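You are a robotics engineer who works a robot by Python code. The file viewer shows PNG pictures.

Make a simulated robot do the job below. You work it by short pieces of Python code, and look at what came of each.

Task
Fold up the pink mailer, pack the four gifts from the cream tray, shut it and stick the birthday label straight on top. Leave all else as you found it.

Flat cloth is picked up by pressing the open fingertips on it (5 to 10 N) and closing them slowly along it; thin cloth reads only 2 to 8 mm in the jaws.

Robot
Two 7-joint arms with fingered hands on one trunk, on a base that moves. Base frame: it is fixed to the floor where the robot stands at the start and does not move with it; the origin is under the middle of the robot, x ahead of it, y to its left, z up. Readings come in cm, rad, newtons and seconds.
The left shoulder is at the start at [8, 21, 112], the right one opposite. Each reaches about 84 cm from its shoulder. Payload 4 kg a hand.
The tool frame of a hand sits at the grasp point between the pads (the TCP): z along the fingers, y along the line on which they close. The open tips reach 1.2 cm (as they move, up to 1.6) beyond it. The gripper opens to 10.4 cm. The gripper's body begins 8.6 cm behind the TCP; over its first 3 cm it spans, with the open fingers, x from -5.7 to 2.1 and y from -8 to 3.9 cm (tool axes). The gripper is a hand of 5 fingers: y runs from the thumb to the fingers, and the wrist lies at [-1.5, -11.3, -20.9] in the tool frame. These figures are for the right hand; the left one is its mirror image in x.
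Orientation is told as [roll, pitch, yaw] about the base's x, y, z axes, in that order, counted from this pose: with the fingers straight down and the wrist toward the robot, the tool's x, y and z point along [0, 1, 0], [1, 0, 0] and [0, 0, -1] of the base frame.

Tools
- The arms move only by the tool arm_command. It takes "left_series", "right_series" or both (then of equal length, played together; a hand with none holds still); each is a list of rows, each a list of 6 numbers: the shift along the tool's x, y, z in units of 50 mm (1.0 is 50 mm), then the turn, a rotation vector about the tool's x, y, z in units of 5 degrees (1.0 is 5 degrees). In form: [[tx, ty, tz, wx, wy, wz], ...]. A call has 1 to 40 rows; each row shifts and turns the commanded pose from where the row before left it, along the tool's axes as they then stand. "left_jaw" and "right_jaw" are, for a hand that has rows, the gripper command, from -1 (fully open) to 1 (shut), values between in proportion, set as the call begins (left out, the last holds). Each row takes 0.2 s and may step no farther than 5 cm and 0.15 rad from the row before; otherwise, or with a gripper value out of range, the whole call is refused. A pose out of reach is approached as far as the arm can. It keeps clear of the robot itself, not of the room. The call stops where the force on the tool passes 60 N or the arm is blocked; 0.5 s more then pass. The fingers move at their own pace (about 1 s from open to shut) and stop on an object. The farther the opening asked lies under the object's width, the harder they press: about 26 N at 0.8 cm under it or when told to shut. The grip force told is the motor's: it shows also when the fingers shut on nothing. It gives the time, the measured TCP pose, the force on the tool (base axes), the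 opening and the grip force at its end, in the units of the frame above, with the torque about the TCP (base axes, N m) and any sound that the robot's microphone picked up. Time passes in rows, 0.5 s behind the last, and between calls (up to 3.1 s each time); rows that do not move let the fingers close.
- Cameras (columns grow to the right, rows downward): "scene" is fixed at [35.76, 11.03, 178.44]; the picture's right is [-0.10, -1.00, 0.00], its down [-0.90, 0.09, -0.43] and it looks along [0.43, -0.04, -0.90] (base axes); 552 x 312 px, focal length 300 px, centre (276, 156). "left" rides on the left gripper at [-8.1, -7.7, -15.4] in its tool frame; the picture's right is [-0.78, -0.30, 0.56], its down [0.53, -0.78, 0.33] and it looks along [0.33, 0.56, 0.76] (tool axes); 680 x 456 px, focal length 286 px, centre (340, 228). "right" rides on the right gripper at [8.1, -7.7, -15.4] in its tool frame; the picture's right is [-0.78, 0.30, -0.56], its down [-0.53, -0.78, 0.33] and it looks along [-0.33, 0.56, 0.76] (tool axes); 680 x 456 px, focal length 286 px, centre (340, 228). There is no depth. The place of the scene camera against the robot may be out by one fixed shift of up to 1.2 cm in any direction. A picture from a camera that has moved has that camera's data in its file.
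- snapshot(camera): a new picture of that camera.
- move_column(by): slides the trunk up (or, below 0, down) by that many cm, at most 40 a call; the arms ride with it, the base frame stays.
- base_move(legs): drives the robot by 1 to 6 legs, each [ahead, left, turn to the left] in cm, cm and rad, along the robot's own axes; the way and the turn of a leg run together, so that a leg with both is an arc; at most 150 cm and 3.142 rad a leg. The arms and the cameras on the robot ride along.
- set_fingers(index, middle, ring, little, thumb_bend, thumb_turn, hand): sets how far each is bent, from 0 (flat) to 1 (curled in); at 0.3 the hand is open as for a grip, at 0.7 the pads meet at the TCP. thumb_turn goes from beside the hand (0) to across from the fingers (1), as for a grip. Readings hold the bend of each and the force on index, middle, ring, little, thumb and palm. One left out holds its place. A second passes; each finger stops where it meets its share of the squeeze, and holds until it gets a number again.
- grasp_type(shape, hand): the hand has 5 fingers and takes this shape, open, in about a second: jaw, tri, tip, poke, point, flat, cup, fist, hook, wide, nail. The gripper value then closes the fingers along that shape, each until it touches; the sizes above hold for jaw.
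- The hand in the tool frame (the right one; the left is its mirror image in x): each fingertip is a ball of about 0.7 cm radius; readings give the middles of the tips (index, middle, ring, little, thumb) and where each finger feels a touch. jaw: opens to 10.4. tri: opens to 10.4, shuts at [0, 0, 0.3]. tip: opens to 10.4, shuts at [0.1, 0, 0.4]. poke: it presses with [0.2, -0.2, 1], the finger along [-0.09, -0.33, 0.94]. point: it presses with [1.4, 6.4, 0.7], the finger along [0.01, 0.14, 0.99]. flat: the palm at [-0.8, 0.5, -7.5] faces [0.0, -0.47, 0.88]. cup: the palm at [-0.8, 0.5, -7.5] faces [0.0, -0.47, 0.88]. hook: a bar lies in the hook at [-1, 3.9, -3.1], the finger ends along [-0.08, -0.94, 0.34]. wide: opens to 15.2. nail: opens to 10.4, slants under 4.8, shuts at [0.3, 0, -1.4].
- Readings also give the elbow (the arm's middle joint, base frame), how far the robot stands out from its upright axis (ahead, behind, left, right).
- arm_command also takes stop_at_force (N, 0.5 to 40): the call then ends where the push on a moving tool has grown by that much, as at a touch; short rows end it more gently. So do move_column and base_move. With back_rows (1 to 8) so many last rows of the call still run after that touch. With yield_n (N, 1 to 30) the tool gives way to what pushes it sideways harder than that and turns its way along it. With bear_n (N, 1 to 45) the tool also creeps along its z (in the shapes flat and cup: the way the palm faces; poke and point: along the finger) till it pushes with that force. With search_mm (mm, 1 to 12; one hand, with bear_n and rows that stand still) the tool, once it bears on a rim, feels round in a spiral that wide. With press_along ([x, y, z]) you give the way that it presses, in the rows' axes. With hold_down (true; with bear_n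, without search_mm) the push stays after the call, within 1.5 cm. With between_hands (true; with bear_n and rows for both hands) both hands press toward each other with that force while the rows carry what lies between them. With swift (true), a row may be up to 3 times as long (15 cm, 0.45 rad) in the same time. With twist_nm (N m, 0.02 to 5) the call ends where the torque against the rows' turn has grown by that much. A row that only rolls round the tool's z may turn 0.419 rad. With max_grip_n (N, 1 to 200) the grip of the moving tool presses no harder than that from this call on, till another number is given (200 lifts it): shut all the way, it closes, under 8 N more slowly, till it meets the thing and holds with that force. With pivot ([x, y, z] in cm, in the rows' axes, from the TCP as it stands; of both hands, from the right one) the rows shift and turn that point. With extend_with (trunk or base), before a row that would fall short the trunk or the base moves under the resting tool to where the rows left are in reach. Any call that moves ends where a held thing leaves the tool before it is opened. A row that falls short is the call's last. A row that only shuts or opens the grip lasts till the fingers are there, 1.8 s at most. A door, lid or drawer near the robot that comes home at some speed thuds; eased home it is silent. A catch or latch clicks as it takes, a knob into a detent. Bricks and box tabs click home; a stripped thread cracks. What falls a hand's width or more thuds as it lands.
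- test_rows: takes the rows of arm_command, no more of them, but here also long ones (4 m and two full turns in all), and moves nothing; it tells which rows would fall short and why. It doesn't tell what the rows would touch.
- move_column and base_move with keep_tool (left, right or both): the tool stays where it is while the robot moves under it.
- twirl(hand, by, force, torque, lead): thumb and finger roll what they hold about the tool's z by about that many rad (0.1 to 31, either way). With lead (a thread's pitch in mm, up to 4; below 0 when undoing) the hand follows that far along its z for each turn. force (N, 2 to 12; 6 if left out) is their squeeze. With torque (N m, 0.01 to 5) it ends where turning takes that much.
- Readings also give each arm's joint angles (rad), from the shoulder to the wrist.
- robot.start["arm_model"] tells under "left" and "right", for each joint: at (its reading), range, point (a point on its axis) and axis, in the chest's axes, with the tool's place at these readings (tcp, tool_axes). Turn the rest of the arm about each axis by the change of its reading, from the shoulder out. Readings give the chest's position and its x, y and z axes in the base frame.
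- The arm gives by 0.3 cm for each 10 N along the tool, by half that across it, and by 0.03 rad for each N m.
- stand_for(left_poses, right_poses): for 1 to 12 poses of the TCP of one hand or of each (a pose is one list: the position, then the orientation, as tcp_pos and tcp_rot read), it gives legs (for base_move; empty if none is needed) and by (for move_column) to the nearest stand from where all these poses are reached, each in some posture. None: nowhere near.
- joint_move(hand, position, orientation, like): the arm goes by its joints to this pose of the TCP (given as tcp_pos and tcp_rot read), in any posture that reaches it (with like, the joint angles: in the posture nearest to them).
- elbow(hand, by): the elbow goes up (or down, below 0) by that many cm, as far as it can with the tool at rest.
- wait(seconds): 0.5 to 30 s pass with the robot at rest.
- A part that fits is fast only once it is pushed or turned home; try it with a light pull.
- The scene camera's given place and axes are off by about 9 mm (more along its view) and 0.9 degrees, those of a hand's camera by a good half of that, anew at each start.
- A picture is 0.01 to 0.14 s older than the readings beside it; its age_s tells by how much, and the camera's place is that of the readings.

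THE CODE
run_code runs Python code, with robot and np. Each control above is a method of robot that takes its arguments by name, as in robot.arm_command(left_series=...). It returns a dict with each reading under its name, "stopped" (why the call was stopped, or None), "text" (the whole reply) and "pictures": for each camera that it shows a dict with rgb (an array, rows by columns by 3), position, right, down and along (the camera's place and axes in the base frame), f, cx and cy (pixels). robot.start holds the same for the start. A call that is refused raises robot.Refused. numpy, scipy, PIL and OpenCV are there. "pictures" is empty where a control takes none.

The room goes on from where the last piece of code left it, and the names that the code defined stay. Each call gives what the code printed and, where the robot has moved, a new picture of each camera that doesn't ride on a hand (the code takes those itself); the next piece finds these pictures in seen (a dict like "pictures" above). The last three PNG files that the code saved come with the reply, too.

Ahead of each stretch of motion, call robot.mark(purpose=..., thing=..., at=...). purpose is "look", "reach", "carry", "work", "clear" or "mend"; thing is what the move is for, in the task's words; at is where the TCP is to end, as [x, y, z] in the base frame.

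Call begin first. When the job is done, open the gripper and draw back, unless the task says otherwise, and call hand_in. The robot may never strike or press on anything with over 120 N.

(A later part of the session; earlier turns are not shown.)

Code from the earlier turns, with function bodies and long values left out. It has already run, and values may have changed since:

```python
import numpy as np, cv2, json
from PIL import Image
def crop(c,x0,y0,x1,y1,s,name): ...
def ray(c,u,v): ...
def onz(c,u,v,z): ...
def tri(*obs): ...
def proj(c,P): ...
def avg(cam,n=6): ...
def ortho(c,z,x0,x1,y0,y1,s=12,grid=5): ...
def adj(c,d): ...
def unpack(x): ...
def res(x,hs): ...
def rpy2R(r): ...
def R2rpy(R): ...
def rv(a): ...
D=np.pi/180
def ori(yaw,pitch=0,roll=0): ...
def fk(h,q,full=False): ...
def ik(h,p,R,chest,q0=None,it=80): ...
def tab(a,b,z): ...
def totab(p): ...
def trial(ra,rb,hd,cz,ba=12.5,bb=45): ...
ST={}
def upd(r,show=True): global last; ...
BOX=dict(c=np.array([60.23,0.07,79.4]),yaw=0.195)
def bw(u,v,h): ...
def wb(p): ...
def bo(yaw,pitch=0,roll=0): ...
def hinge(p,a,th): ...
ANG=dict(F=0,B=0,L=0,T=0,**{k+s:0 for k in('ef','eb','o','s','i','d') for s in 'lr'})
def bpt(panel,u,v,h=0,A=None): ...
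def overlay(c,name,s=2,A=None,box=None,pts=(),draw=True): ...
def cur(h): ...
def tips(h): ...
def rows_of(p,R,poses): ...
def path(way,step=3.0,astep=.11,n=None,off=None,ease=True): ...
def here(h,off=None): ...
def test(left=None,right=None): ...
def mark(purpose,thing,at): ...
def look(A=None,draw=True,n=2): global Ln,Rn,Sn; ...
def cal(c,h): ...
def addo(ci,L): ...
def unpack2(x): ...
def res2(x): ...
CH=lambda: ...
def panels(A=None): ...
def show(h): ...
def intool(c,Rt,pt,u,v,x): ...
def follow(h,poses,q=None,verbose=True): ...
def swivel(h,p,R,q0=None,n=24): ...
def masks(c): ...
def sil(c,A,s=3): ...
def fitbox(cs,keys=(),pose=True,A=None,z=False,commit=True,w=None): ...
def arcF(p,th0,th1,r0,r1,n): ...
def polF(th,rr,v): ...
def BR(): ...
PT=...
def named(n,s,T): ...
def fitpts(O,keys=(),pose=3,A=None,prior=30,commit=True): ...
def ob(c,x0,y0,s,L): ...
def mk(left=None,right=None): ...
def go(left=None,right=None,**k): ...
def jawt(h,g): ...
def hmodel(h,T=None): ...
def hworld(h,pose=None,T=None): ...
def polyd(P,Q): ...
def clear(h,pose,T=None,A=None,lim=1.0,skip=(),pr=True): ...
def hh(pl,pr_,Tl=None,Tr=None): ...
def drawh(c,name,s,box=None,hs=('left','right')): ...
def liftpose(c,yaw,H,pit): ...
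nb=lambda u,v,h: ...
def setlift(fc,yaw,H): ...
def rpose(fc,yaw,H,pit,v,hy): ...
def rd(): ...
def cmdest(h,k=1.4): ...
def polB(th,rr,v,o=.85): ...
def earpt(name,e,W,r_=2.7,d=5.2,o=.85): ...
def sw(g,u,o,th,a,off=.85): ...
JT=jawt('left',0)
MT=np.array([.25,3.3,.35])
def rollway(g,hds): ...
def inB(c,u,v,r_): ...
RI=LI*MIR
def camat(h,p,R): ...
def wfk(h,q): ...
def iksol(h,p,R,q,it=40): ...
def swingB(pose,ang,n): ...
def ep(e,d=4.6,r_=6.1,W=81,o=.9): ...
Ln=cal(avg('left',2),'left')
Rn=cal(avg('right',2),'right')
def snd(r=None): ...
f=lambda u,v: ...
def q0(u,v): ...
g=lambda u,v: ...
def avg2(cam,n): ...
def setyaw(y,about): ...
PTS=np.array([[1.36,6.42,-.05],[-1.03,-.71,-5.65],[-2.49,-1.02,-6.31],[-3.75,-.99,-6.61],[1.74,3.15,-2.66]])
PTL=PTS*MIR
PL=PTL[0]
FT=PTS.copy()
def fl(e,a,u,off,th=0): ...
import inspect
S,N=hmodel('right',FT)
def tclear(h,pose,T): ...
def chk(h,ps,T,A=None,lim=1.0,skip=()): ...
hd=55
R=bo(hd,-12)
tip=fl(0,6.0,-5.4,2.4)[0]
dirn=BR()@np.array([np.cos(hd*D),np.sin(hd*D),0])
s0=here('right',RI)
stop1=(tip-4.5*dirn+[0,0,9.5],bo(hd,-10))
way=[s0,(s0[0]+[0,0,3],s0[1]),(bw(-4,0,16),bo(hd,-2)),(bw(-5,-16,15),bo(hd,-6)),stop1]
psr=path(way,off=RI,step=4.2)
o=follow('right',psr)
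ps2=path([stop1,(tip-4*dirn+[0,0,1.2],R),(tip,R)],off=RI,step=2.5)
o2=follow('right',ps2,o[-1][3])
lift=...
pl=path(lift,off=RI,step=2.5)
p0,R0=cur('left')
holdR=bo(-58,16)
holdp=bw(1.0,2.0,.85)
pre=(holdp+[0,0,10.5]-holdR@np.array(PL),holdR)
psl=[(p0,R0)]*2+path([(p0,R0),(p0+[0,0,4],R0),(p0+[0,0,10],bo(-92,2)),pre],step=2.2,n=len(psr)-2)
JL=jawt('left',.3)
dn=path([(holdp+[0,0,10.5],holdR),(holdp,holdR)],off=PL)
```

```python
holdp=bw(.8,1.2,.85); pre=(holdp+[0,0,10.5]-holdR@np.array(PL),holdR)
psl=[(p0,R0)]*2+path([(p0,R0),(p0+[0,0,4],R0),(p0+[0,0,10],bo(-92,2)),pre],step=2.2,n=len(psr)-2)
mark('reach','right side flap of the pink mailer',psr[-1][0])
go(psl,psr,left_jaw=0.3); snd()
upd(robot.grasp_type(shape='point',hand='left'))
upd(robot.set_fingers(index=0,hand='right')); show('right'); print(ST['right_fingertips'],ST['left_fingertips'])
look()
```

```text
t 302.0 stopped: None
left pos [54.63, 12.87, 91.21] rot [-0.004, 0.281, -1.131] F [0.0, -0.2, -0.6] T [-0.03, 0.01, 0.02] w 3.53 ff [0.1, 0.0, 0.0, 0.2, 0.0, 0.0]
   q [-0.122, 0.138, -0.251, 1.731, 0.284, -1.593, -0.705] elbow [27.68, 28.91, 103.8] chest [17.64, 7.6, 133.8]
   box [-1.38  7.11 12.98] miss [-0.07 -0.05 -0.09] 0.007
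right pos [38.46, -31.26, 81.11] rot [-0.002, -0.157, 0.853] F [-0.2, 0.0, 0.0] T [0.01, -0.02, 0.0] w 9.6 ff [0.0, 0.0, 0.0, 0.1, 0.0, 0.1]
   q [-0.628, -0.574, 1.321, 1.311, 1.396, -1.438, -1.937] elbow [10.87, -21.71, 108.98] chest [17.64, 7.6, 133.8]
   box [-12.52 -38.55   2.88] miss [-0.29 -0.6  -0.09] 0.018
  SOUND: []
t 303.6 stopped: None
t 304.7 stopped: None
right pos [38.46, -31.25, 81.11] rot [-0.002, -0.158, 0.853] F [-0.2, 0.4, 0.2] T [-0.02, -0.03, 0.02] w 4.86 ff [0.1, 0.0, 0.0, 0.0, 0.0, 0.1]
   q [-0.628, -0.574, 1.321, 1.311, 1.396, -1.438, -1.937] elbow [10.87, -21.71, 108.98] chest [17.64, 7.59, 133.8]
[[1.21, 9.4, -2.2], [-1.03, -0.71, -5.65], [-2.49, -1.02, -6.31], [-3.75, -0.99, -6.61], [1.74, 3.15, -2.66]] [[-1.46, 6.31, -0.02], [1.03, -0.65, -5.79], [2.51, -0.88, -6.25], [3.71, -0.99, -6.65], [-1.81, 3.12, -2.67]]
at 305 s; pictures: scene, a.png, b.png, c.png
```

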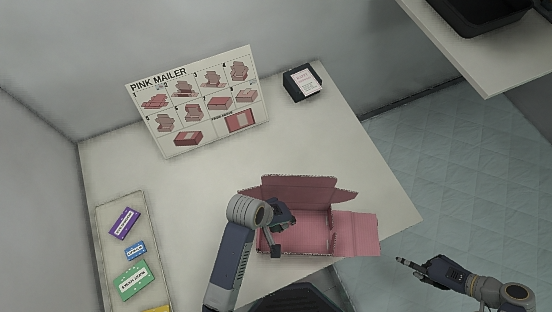

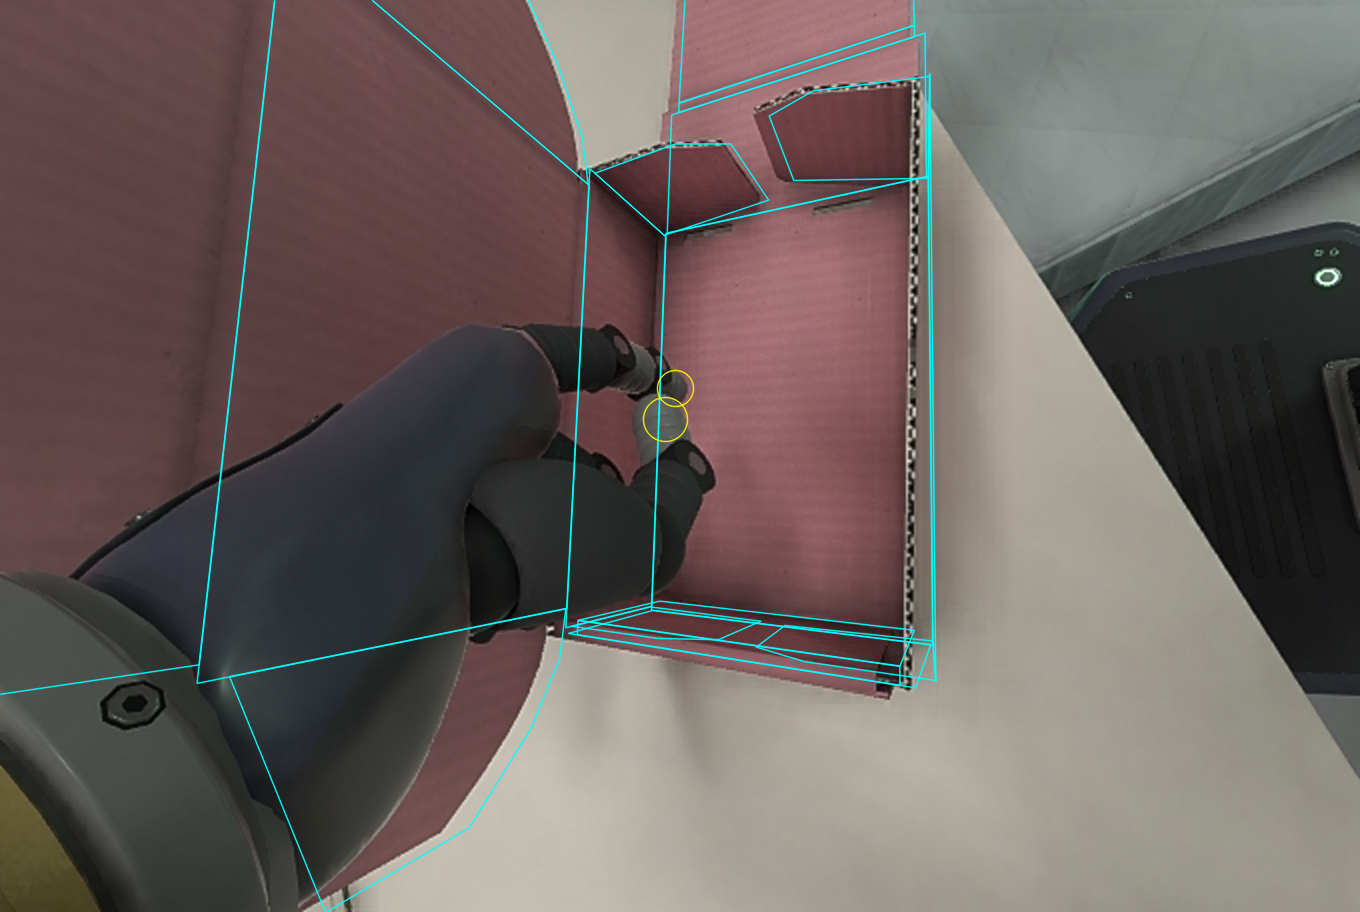

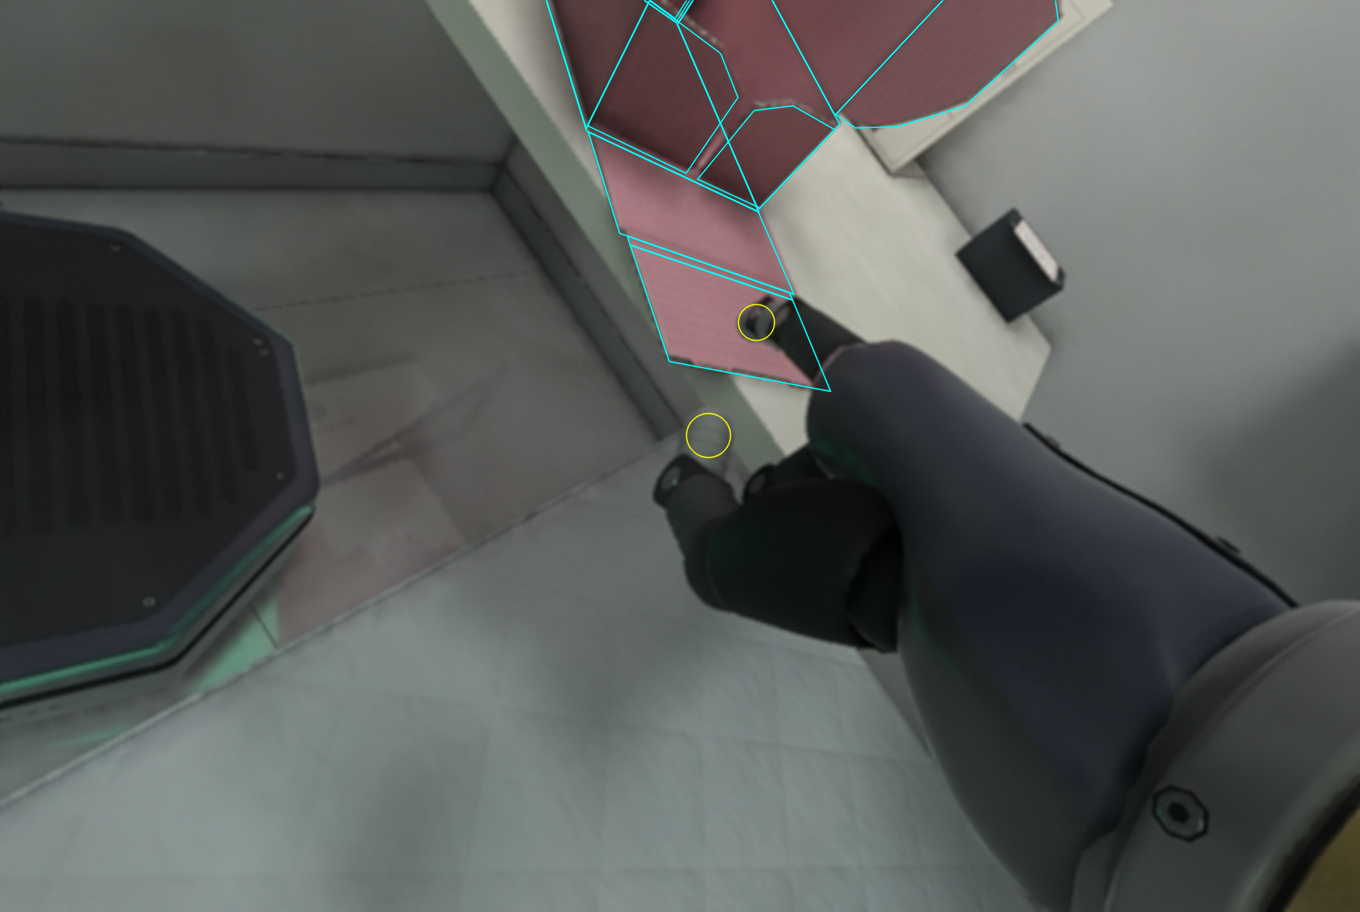

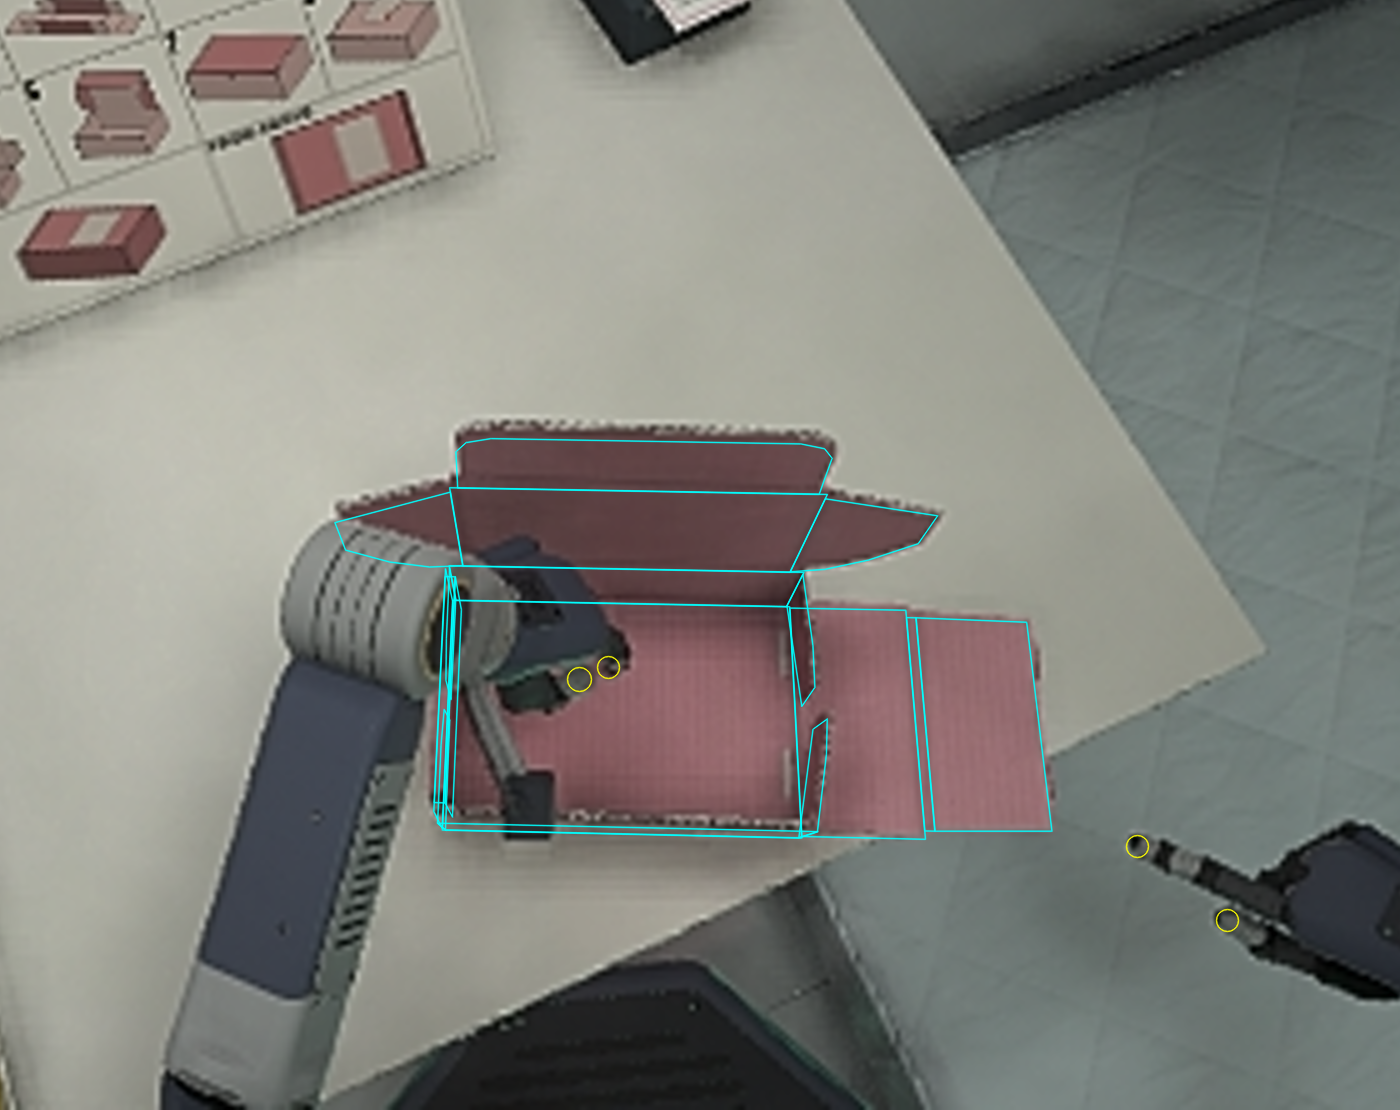

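```python
print(PT)
look(draw=False)
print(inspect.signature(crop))
im=cv2.resize(Ln['rgb'][0:150,270:500],None,fx=6,fy=6,interpolation=cv2.INTER_CUBIC);Image.fromarray(im).save('a.png')
im=cv2.resize(Ln['rgb'][280:380,250:500],None,fx=5,fy=5,interpolation=cv2.INTER_CUBIC);Image.fromarray(im).save('c.png')
im=cv2.resize(Rn['rgb'][0:220,260:460],None,fx=5,fy=5,interpolation=cv2.INTER_CUBIC);Image.fromarray(im).save('b.png')
```

```text
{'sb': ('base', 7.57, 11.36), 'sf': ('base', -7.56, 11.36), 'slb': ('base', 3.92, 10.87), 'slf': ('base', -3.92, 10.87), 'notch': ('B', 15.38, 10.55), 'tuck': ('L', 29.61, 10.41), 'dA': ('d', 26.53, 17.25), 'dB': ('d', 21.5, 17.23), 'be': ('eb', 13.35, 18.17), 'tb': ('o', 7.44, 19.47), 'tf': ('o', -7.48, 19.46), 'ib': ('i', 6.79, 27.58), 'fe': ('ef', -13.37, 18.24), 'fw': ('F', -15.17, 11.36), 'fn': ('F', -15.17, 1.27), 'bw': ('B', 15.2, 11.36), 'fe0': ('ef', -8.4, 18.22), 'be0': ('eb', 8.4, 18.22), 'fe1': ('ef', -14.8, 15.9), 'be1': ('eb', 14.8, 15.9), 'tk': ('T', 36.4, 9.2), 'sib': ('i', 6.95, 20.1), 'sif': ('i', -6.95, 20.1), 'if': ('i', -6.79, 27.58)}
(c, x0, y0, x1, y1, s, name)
at 305 s; pictures: a.png, c.png, b.png
```

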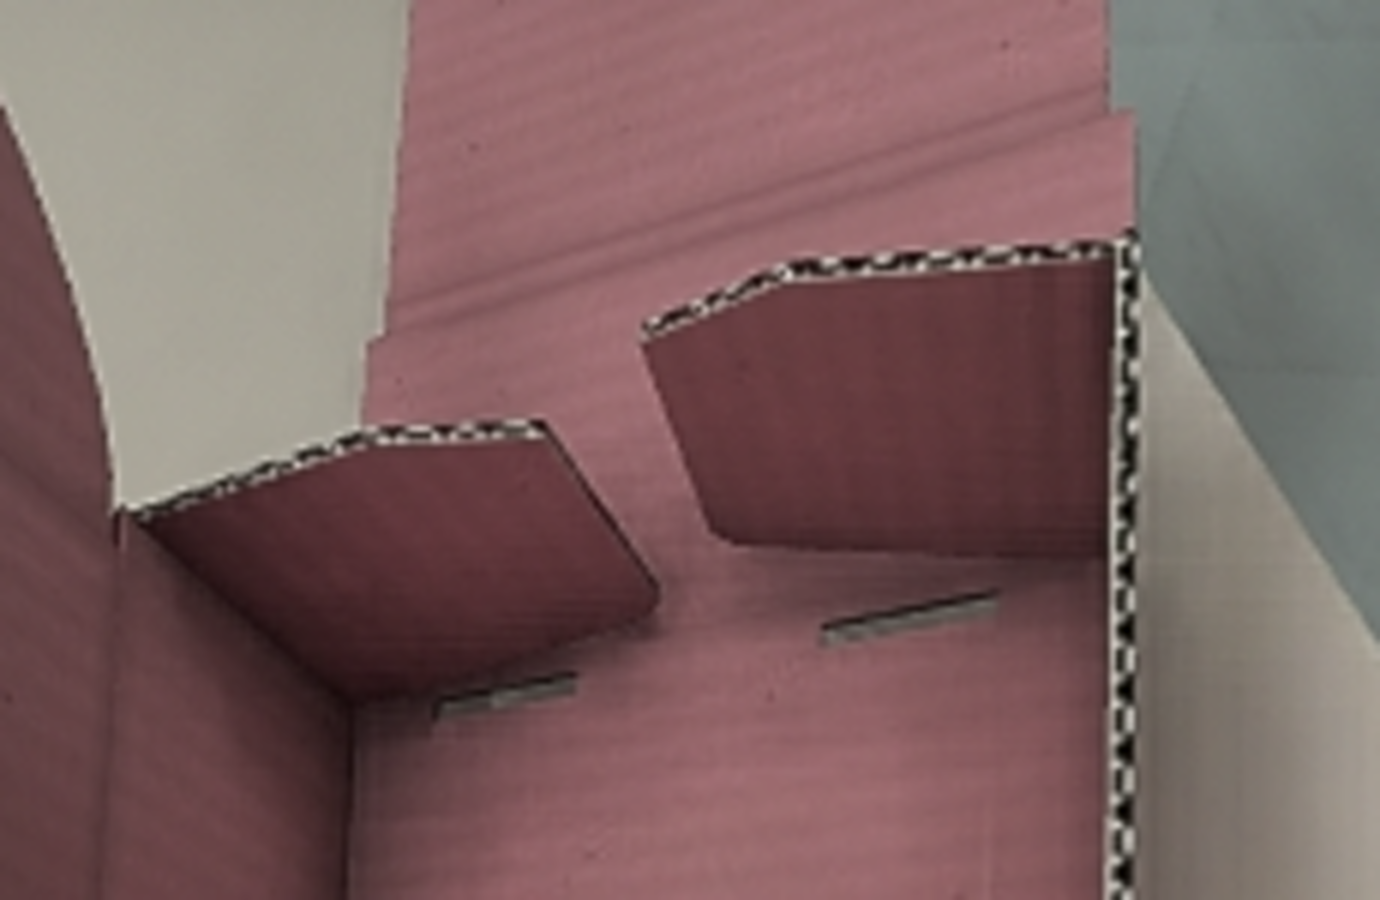

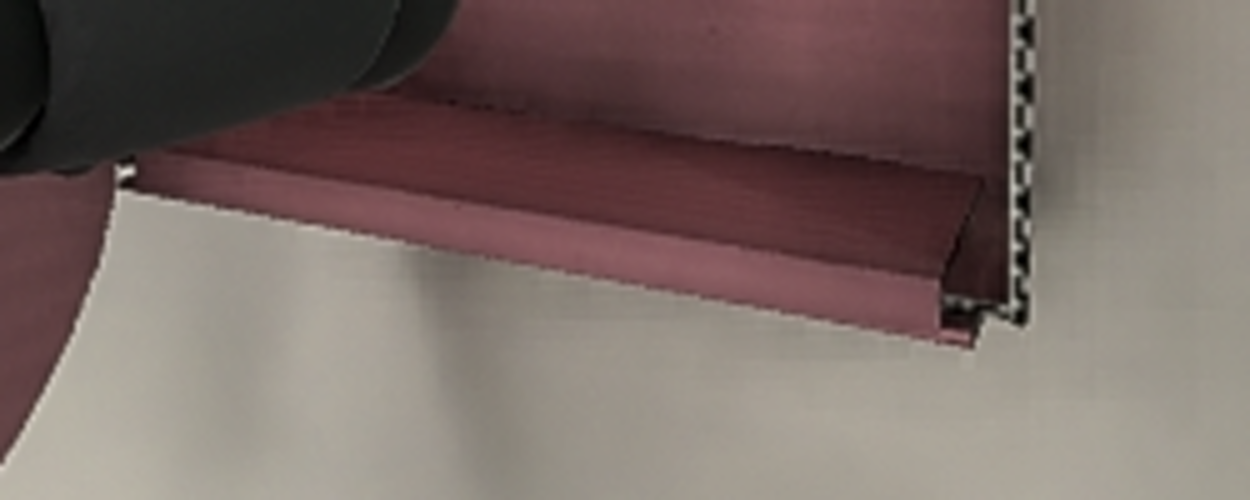

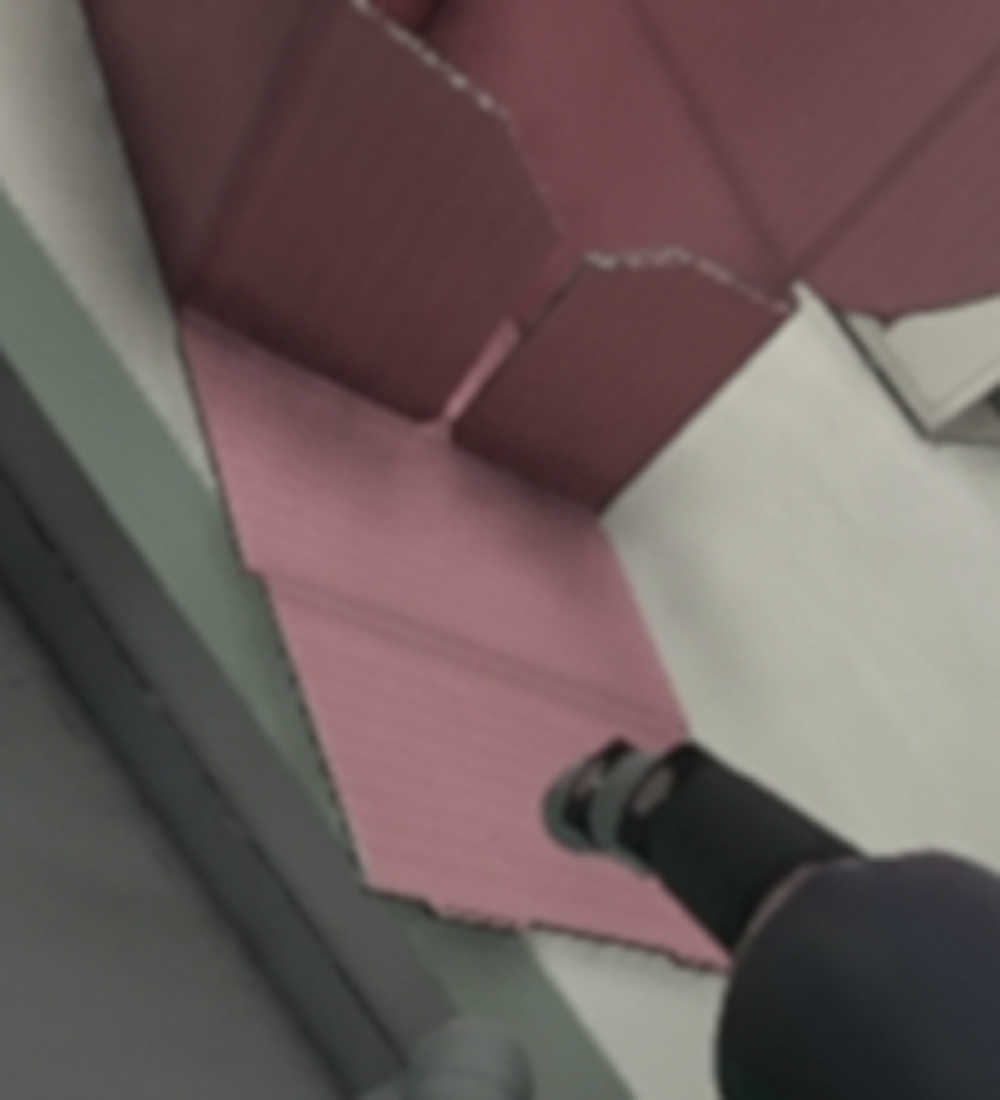

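```python
O=ob(Ln,270,0,6,[('tb',-1,368,341),('tf',-1,1135,110),('slb',-1,508,697),('slf',-1,910,618),('fw',-1,1132,235),('fe',-1,643,330),('fe1',-1,785,268),('be',-1,543,427),('be1',-1,365,435),('notch',-1,120,525)])+ob(Ln,250,280,5,[('fw',1,1020,322),('tf',1,975,345)])+ob(Rn,260,0,5,[('tf',-1,245,570),('if',-1,363,888),('be',-1,587,260),('be1',-1,680,255),('fe1',-1,505,112),('fe',-1,560,230),('sb',-1,598,517),('sf',-1,175,308)])
fitpts(O,keys=('F','B','efr','ebr'))
print(totab(fl(0,6.0,-5.4,2.4)[0]).round(1), totab(bpt('ir',-6.79,-27.58)).round(1))
overlay(Ln,'a.png');overlay(Rn,'b.png')
```

```text
rms cm 0.28 c [55.92  5.66 78.23] yaw -0.139 tilt deg [0. 0.] {'F': '84+-1', 'B': '88+-1', 'efr': '79+-2', 'ebr': '88+-3'}
  worst [('be', -1, np.float64(0.65)), ('sb', -1, np.float64(0.58)), ('fe', -1, np.float64(0.58)), ('tb', -1, np.float64(0.52))]
[-2.  18.5 75.8] [-3.9 17.8 78.2]
at 305 s; pictures: a.png, b.png
```

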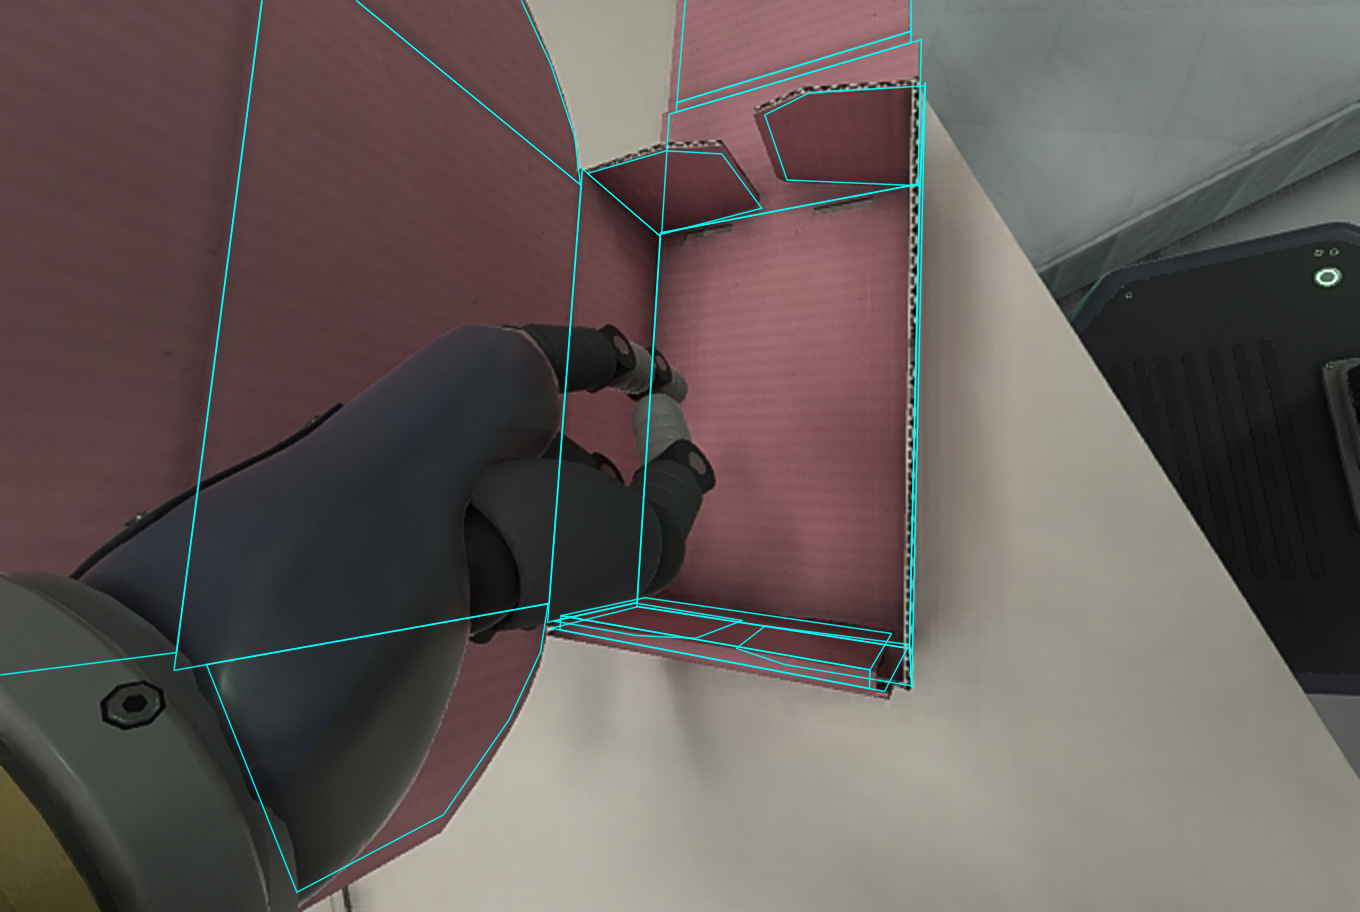

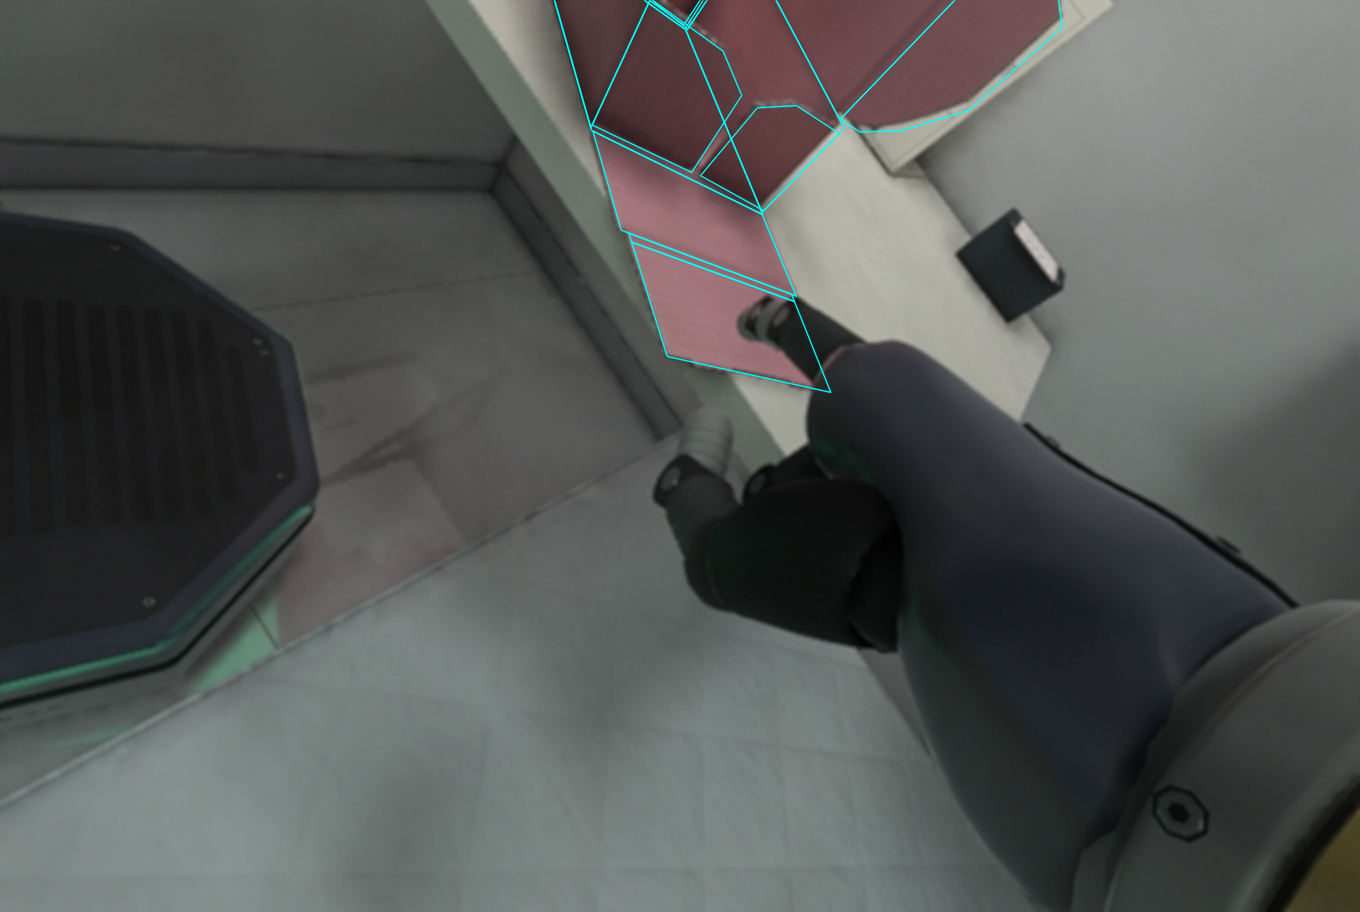

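```python
ANG['F']=85.7
hd=56;R=bo(hd,-12); tip=fl(0,6.1,-5.5,2.5)[0]; dirn=BR()@np.array([np.cos(hd*D),np.sin(hd*D),0])
ps2=path([here('right',RI),(tip-4*dirn+[0,0,1.2],R),(tip,R)],off=RI,step=2.2); follow('right',ps2); chk('right',ps2,FT)
holdR=bo(-58,16); holdp=bw(.5,1.2,1.15)
dn=path([here('left',PL),(holdp,holdR)],off=PL,n=len(ps2)); chk('left',dn,PTL,lim=1.8,skip=('base',)); print(len(ps2))
mark('reach','right side flap of the pink mailer',ps2[-1][0])
go(dn,ps2)
mark('work','hold the pink mailer down',dn[-1][0])
upd(robot.arm_command(left_series=[[0.]*6]*4,bear_n=13,hold_down=True,press_along=list(map(float,cur('left')[1].T@np.array([0,0,-1.]))))); show('left'); print(wb(tips('left')[0]).round(2),wb(tips('right')[0]).round(2),ST['right_fingertips'][0])
look()
```

```text
right min margin 0.59 joint 6 at row 0; maxerr 0.0 end q [-0.83 -0.4   1.39  0.92  1.41 -1.25 -2.17] elbow [ 16. -21. 106.] elbow zmin 106 bmax 27
right clear {'ir': (0.6, 'if', 7)}
left clear {'table': (0.6, 'itip', 7)}
8
t 306.8 stopped: None
left pos [55.19, 13.21, 81.11] rot [0.0, 0.282, -1.148] F [0.3, 0.2, 0.3] T [-0.01, 0.0, 0.01] w 0.0 ff [0.0, 0.0, 0.0, 0.0, 0.1, 0.1]
   q [-0.113, 0.091, -0.246, 1.436, 0.29, -1.272, -0.836] elbow [26.43, 29.15, 103.76] chest [17.68, 7.61, 133.81]
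   box [-1.77  7.38  2.88] miss [-0.12  0.23  0.01] 0.004
right pos [41.82, -26.91, 71.37] rot [0.001, -0.207, 0.837] F [-0.4, 0.1, 0.3] T [-0.04, -0.01, 0.0] w 5.04 ff [0.0, 0.0, 0.0, 0.2, 0.0, 0.0]
   q [-0.82, -0.398, 1.386, 0.935, 1.403, -1.25, -2.161] elbow [15.71, -20.57, 106.06] chest [17.68, 7.61, 133.81]
   box [ -9.45 -34.21  -6.86] miss [0.15 0.06 0.09] 0.003
t 307.9 stopped: None
left pos [55.2, 12.88, 80.58] rot [-0.004, 0.257, -1.149] F [-1.5, 2.4, 13.1] T [-0.74, -0.15, -0.09] w 9.58 ff [13.2, 0.0, 0.0, 0.1, 0.0, 0.0]
   q [-0.106, 0.084, -0.239, 1.421, 0.316, -1.239, -0.864] elbow [26.0, 29.05, 103.54] chest [17.44, 7.5, 133.7]
   touch [[-1.04, 6.81, 0.69], None, None, None, None]
[0.24 1.29 0.86] [ -5.45 -26.12  -2.61] [1.24, 9.54, -2.45]
at 308 s; pictures: scene, a.png, b.png, c.png
```

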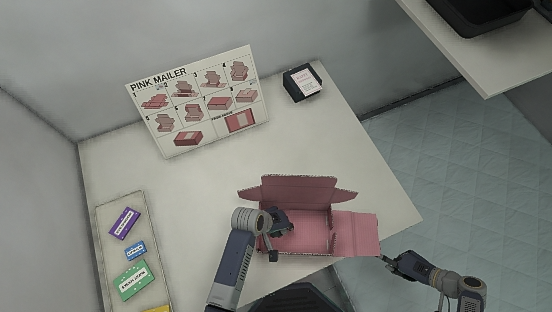

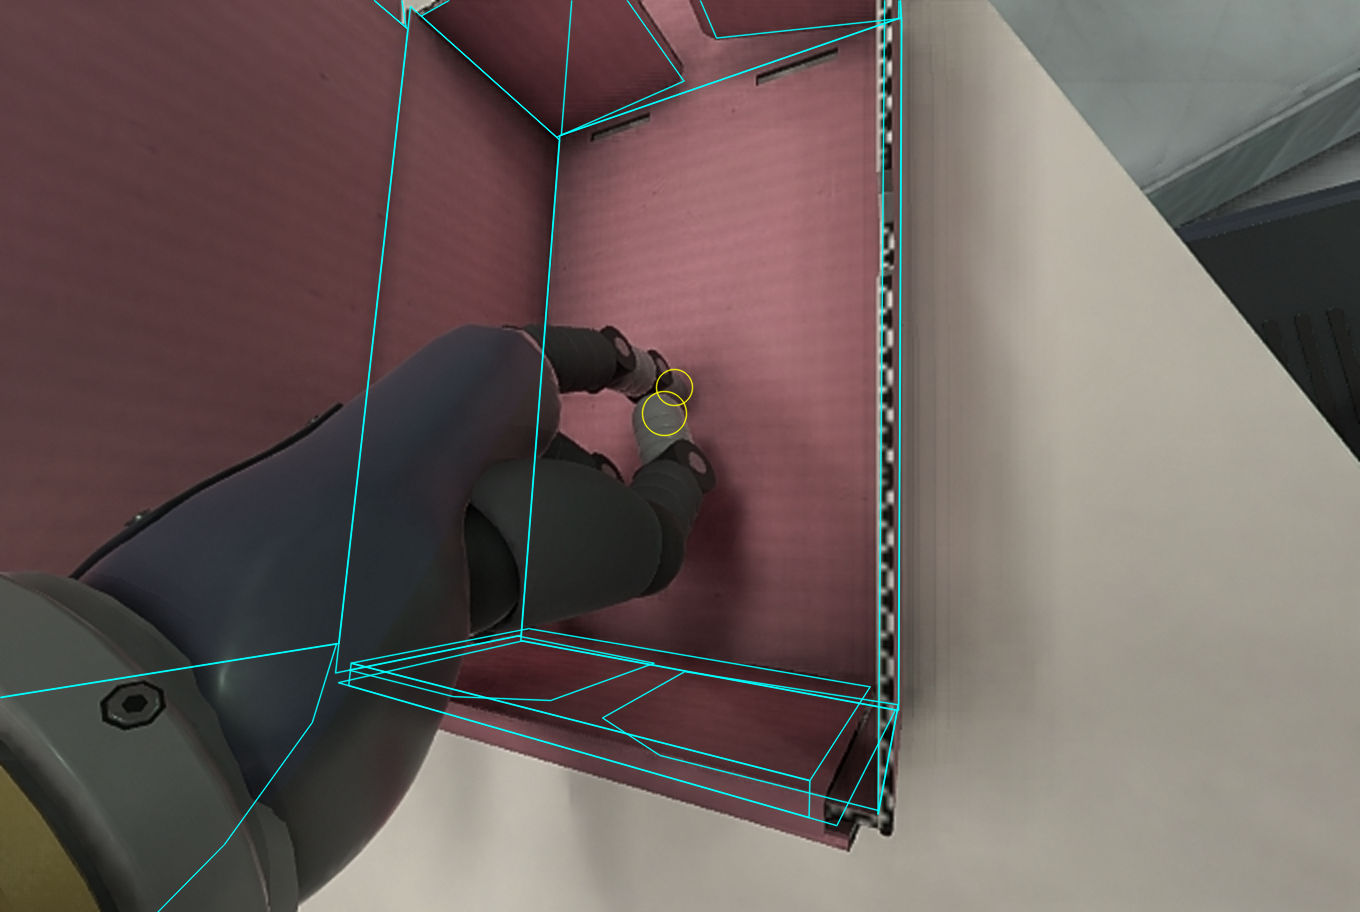

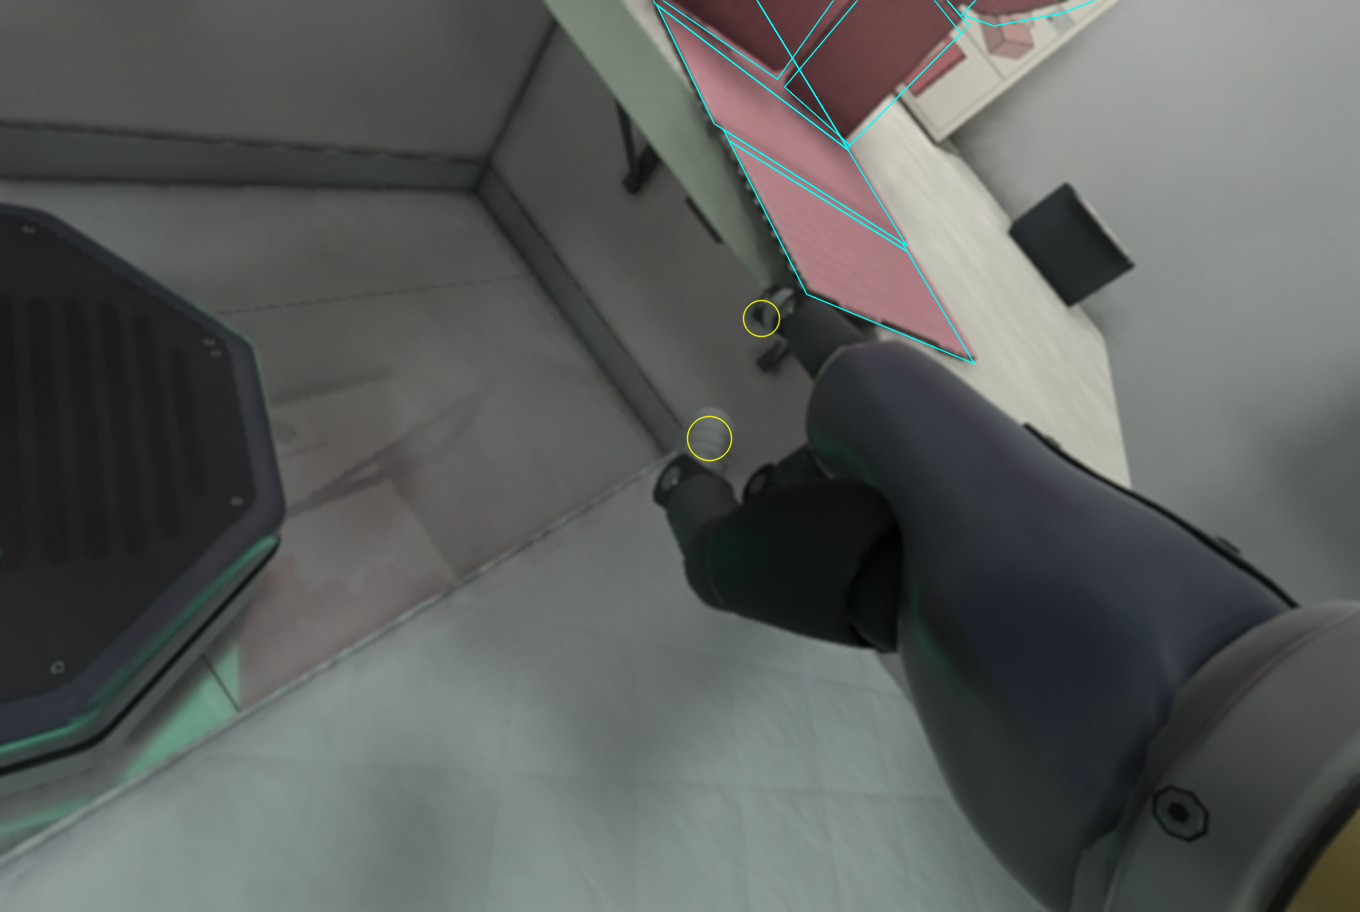

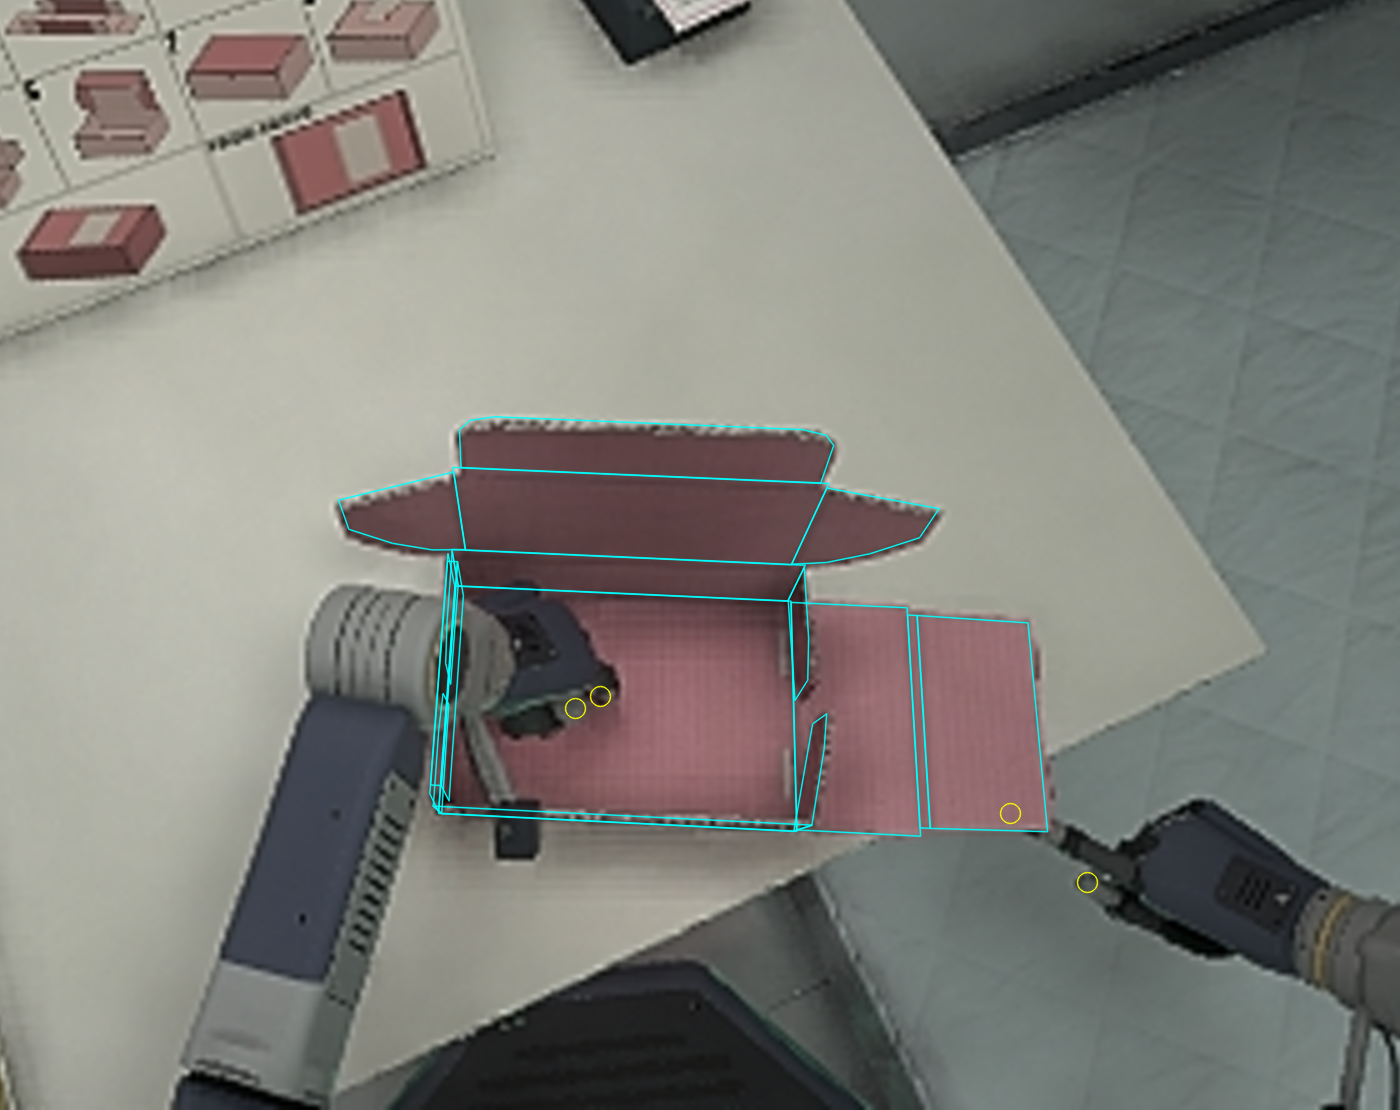

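```python
BOX['c']=bw(-.3,.1,0)
RI2=np.array([1.22,9.55,-2.45])
lift=[here('right',RI2)]+[(fl(e,a,u,of)[0],bo(h_,p_)) for e,a,u,of,h_,p_ in((12,5.7,-5.0,1.6,hd,-15),(24,5.3,-4.6,1.15,hd+1,-17),(38,5.0,-4.1,.95,hd+3,-19),(52,5.0,-3.5,.85,63,-21),(66,5.0,-2.8,.85,68,-22),(82,5,-2,.85,74,-22))]
pl=path(lift,off=RI2,step=1.7); follow('right',pl); print(len(pl),min(tclear('right',p,FT) for p in pl))
mark('work','right side flap of the pink mailer',pl[-1][0])
go(right=pl); show('left'); print(wb(tips('right')[0]).round(2))
ANG.update({'or':82})
look()
```

```text
right min margin 0.50 joint 6 at row 16; maxerr 0.0 end q [-0.85 -0.34  1.27  1.44  1.36 -1.5  -1.79] elbow [ 17. -20. 106.] elbow zmin 106 bmax 29
17 (np.float64(1.1), 'itip')
t 311.8 stopped: None
right pos [49.49, -15.93, 85.89] rot [0.005, -0.39, 1.151] F [-0.2, -0.7, -0.1] T [0.04, -0.03, -0.01] w 4.58 ff [0.8, 0.0, 0.0, 0.0, 0.1, 0.0]
   q [-0.838, -0.347, 1.262, 1.442, 1.374, -1.517, -1.798] elbow [16.74, -20.09, 105.96] chest [17.51, 7.49, 133.84]
   touch [[1.54, 9.8, -1.63], None, None, None, None]
   box [ -3.08 -22.37   7.66] miss [-0.08 -0.12  0.21] 0.008
left pos [55.38, 12.79, 80.53] rot [-0.002, 0.255, -1.148] F [-0.7, 1.0, 11.4] T [-0.74, -0.2, 0.0] w 9.58 ff [11.8, 0.0, 0.1, 0.0, 0.0, 0.0]
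   q [-0.106, 0.084, -0.239, 1.417, 0.318, -1.234, -0.862] elbow [26.18, 28.78, 103.65] chest [17.51, 7.49, 133.84]
   touch [[-1.11, 6.95, 0.59], None, None, None, None]
[ -2.   -14.61  12.85]
at 312 s; pictures: scene, a.png, b.png, c.png
```

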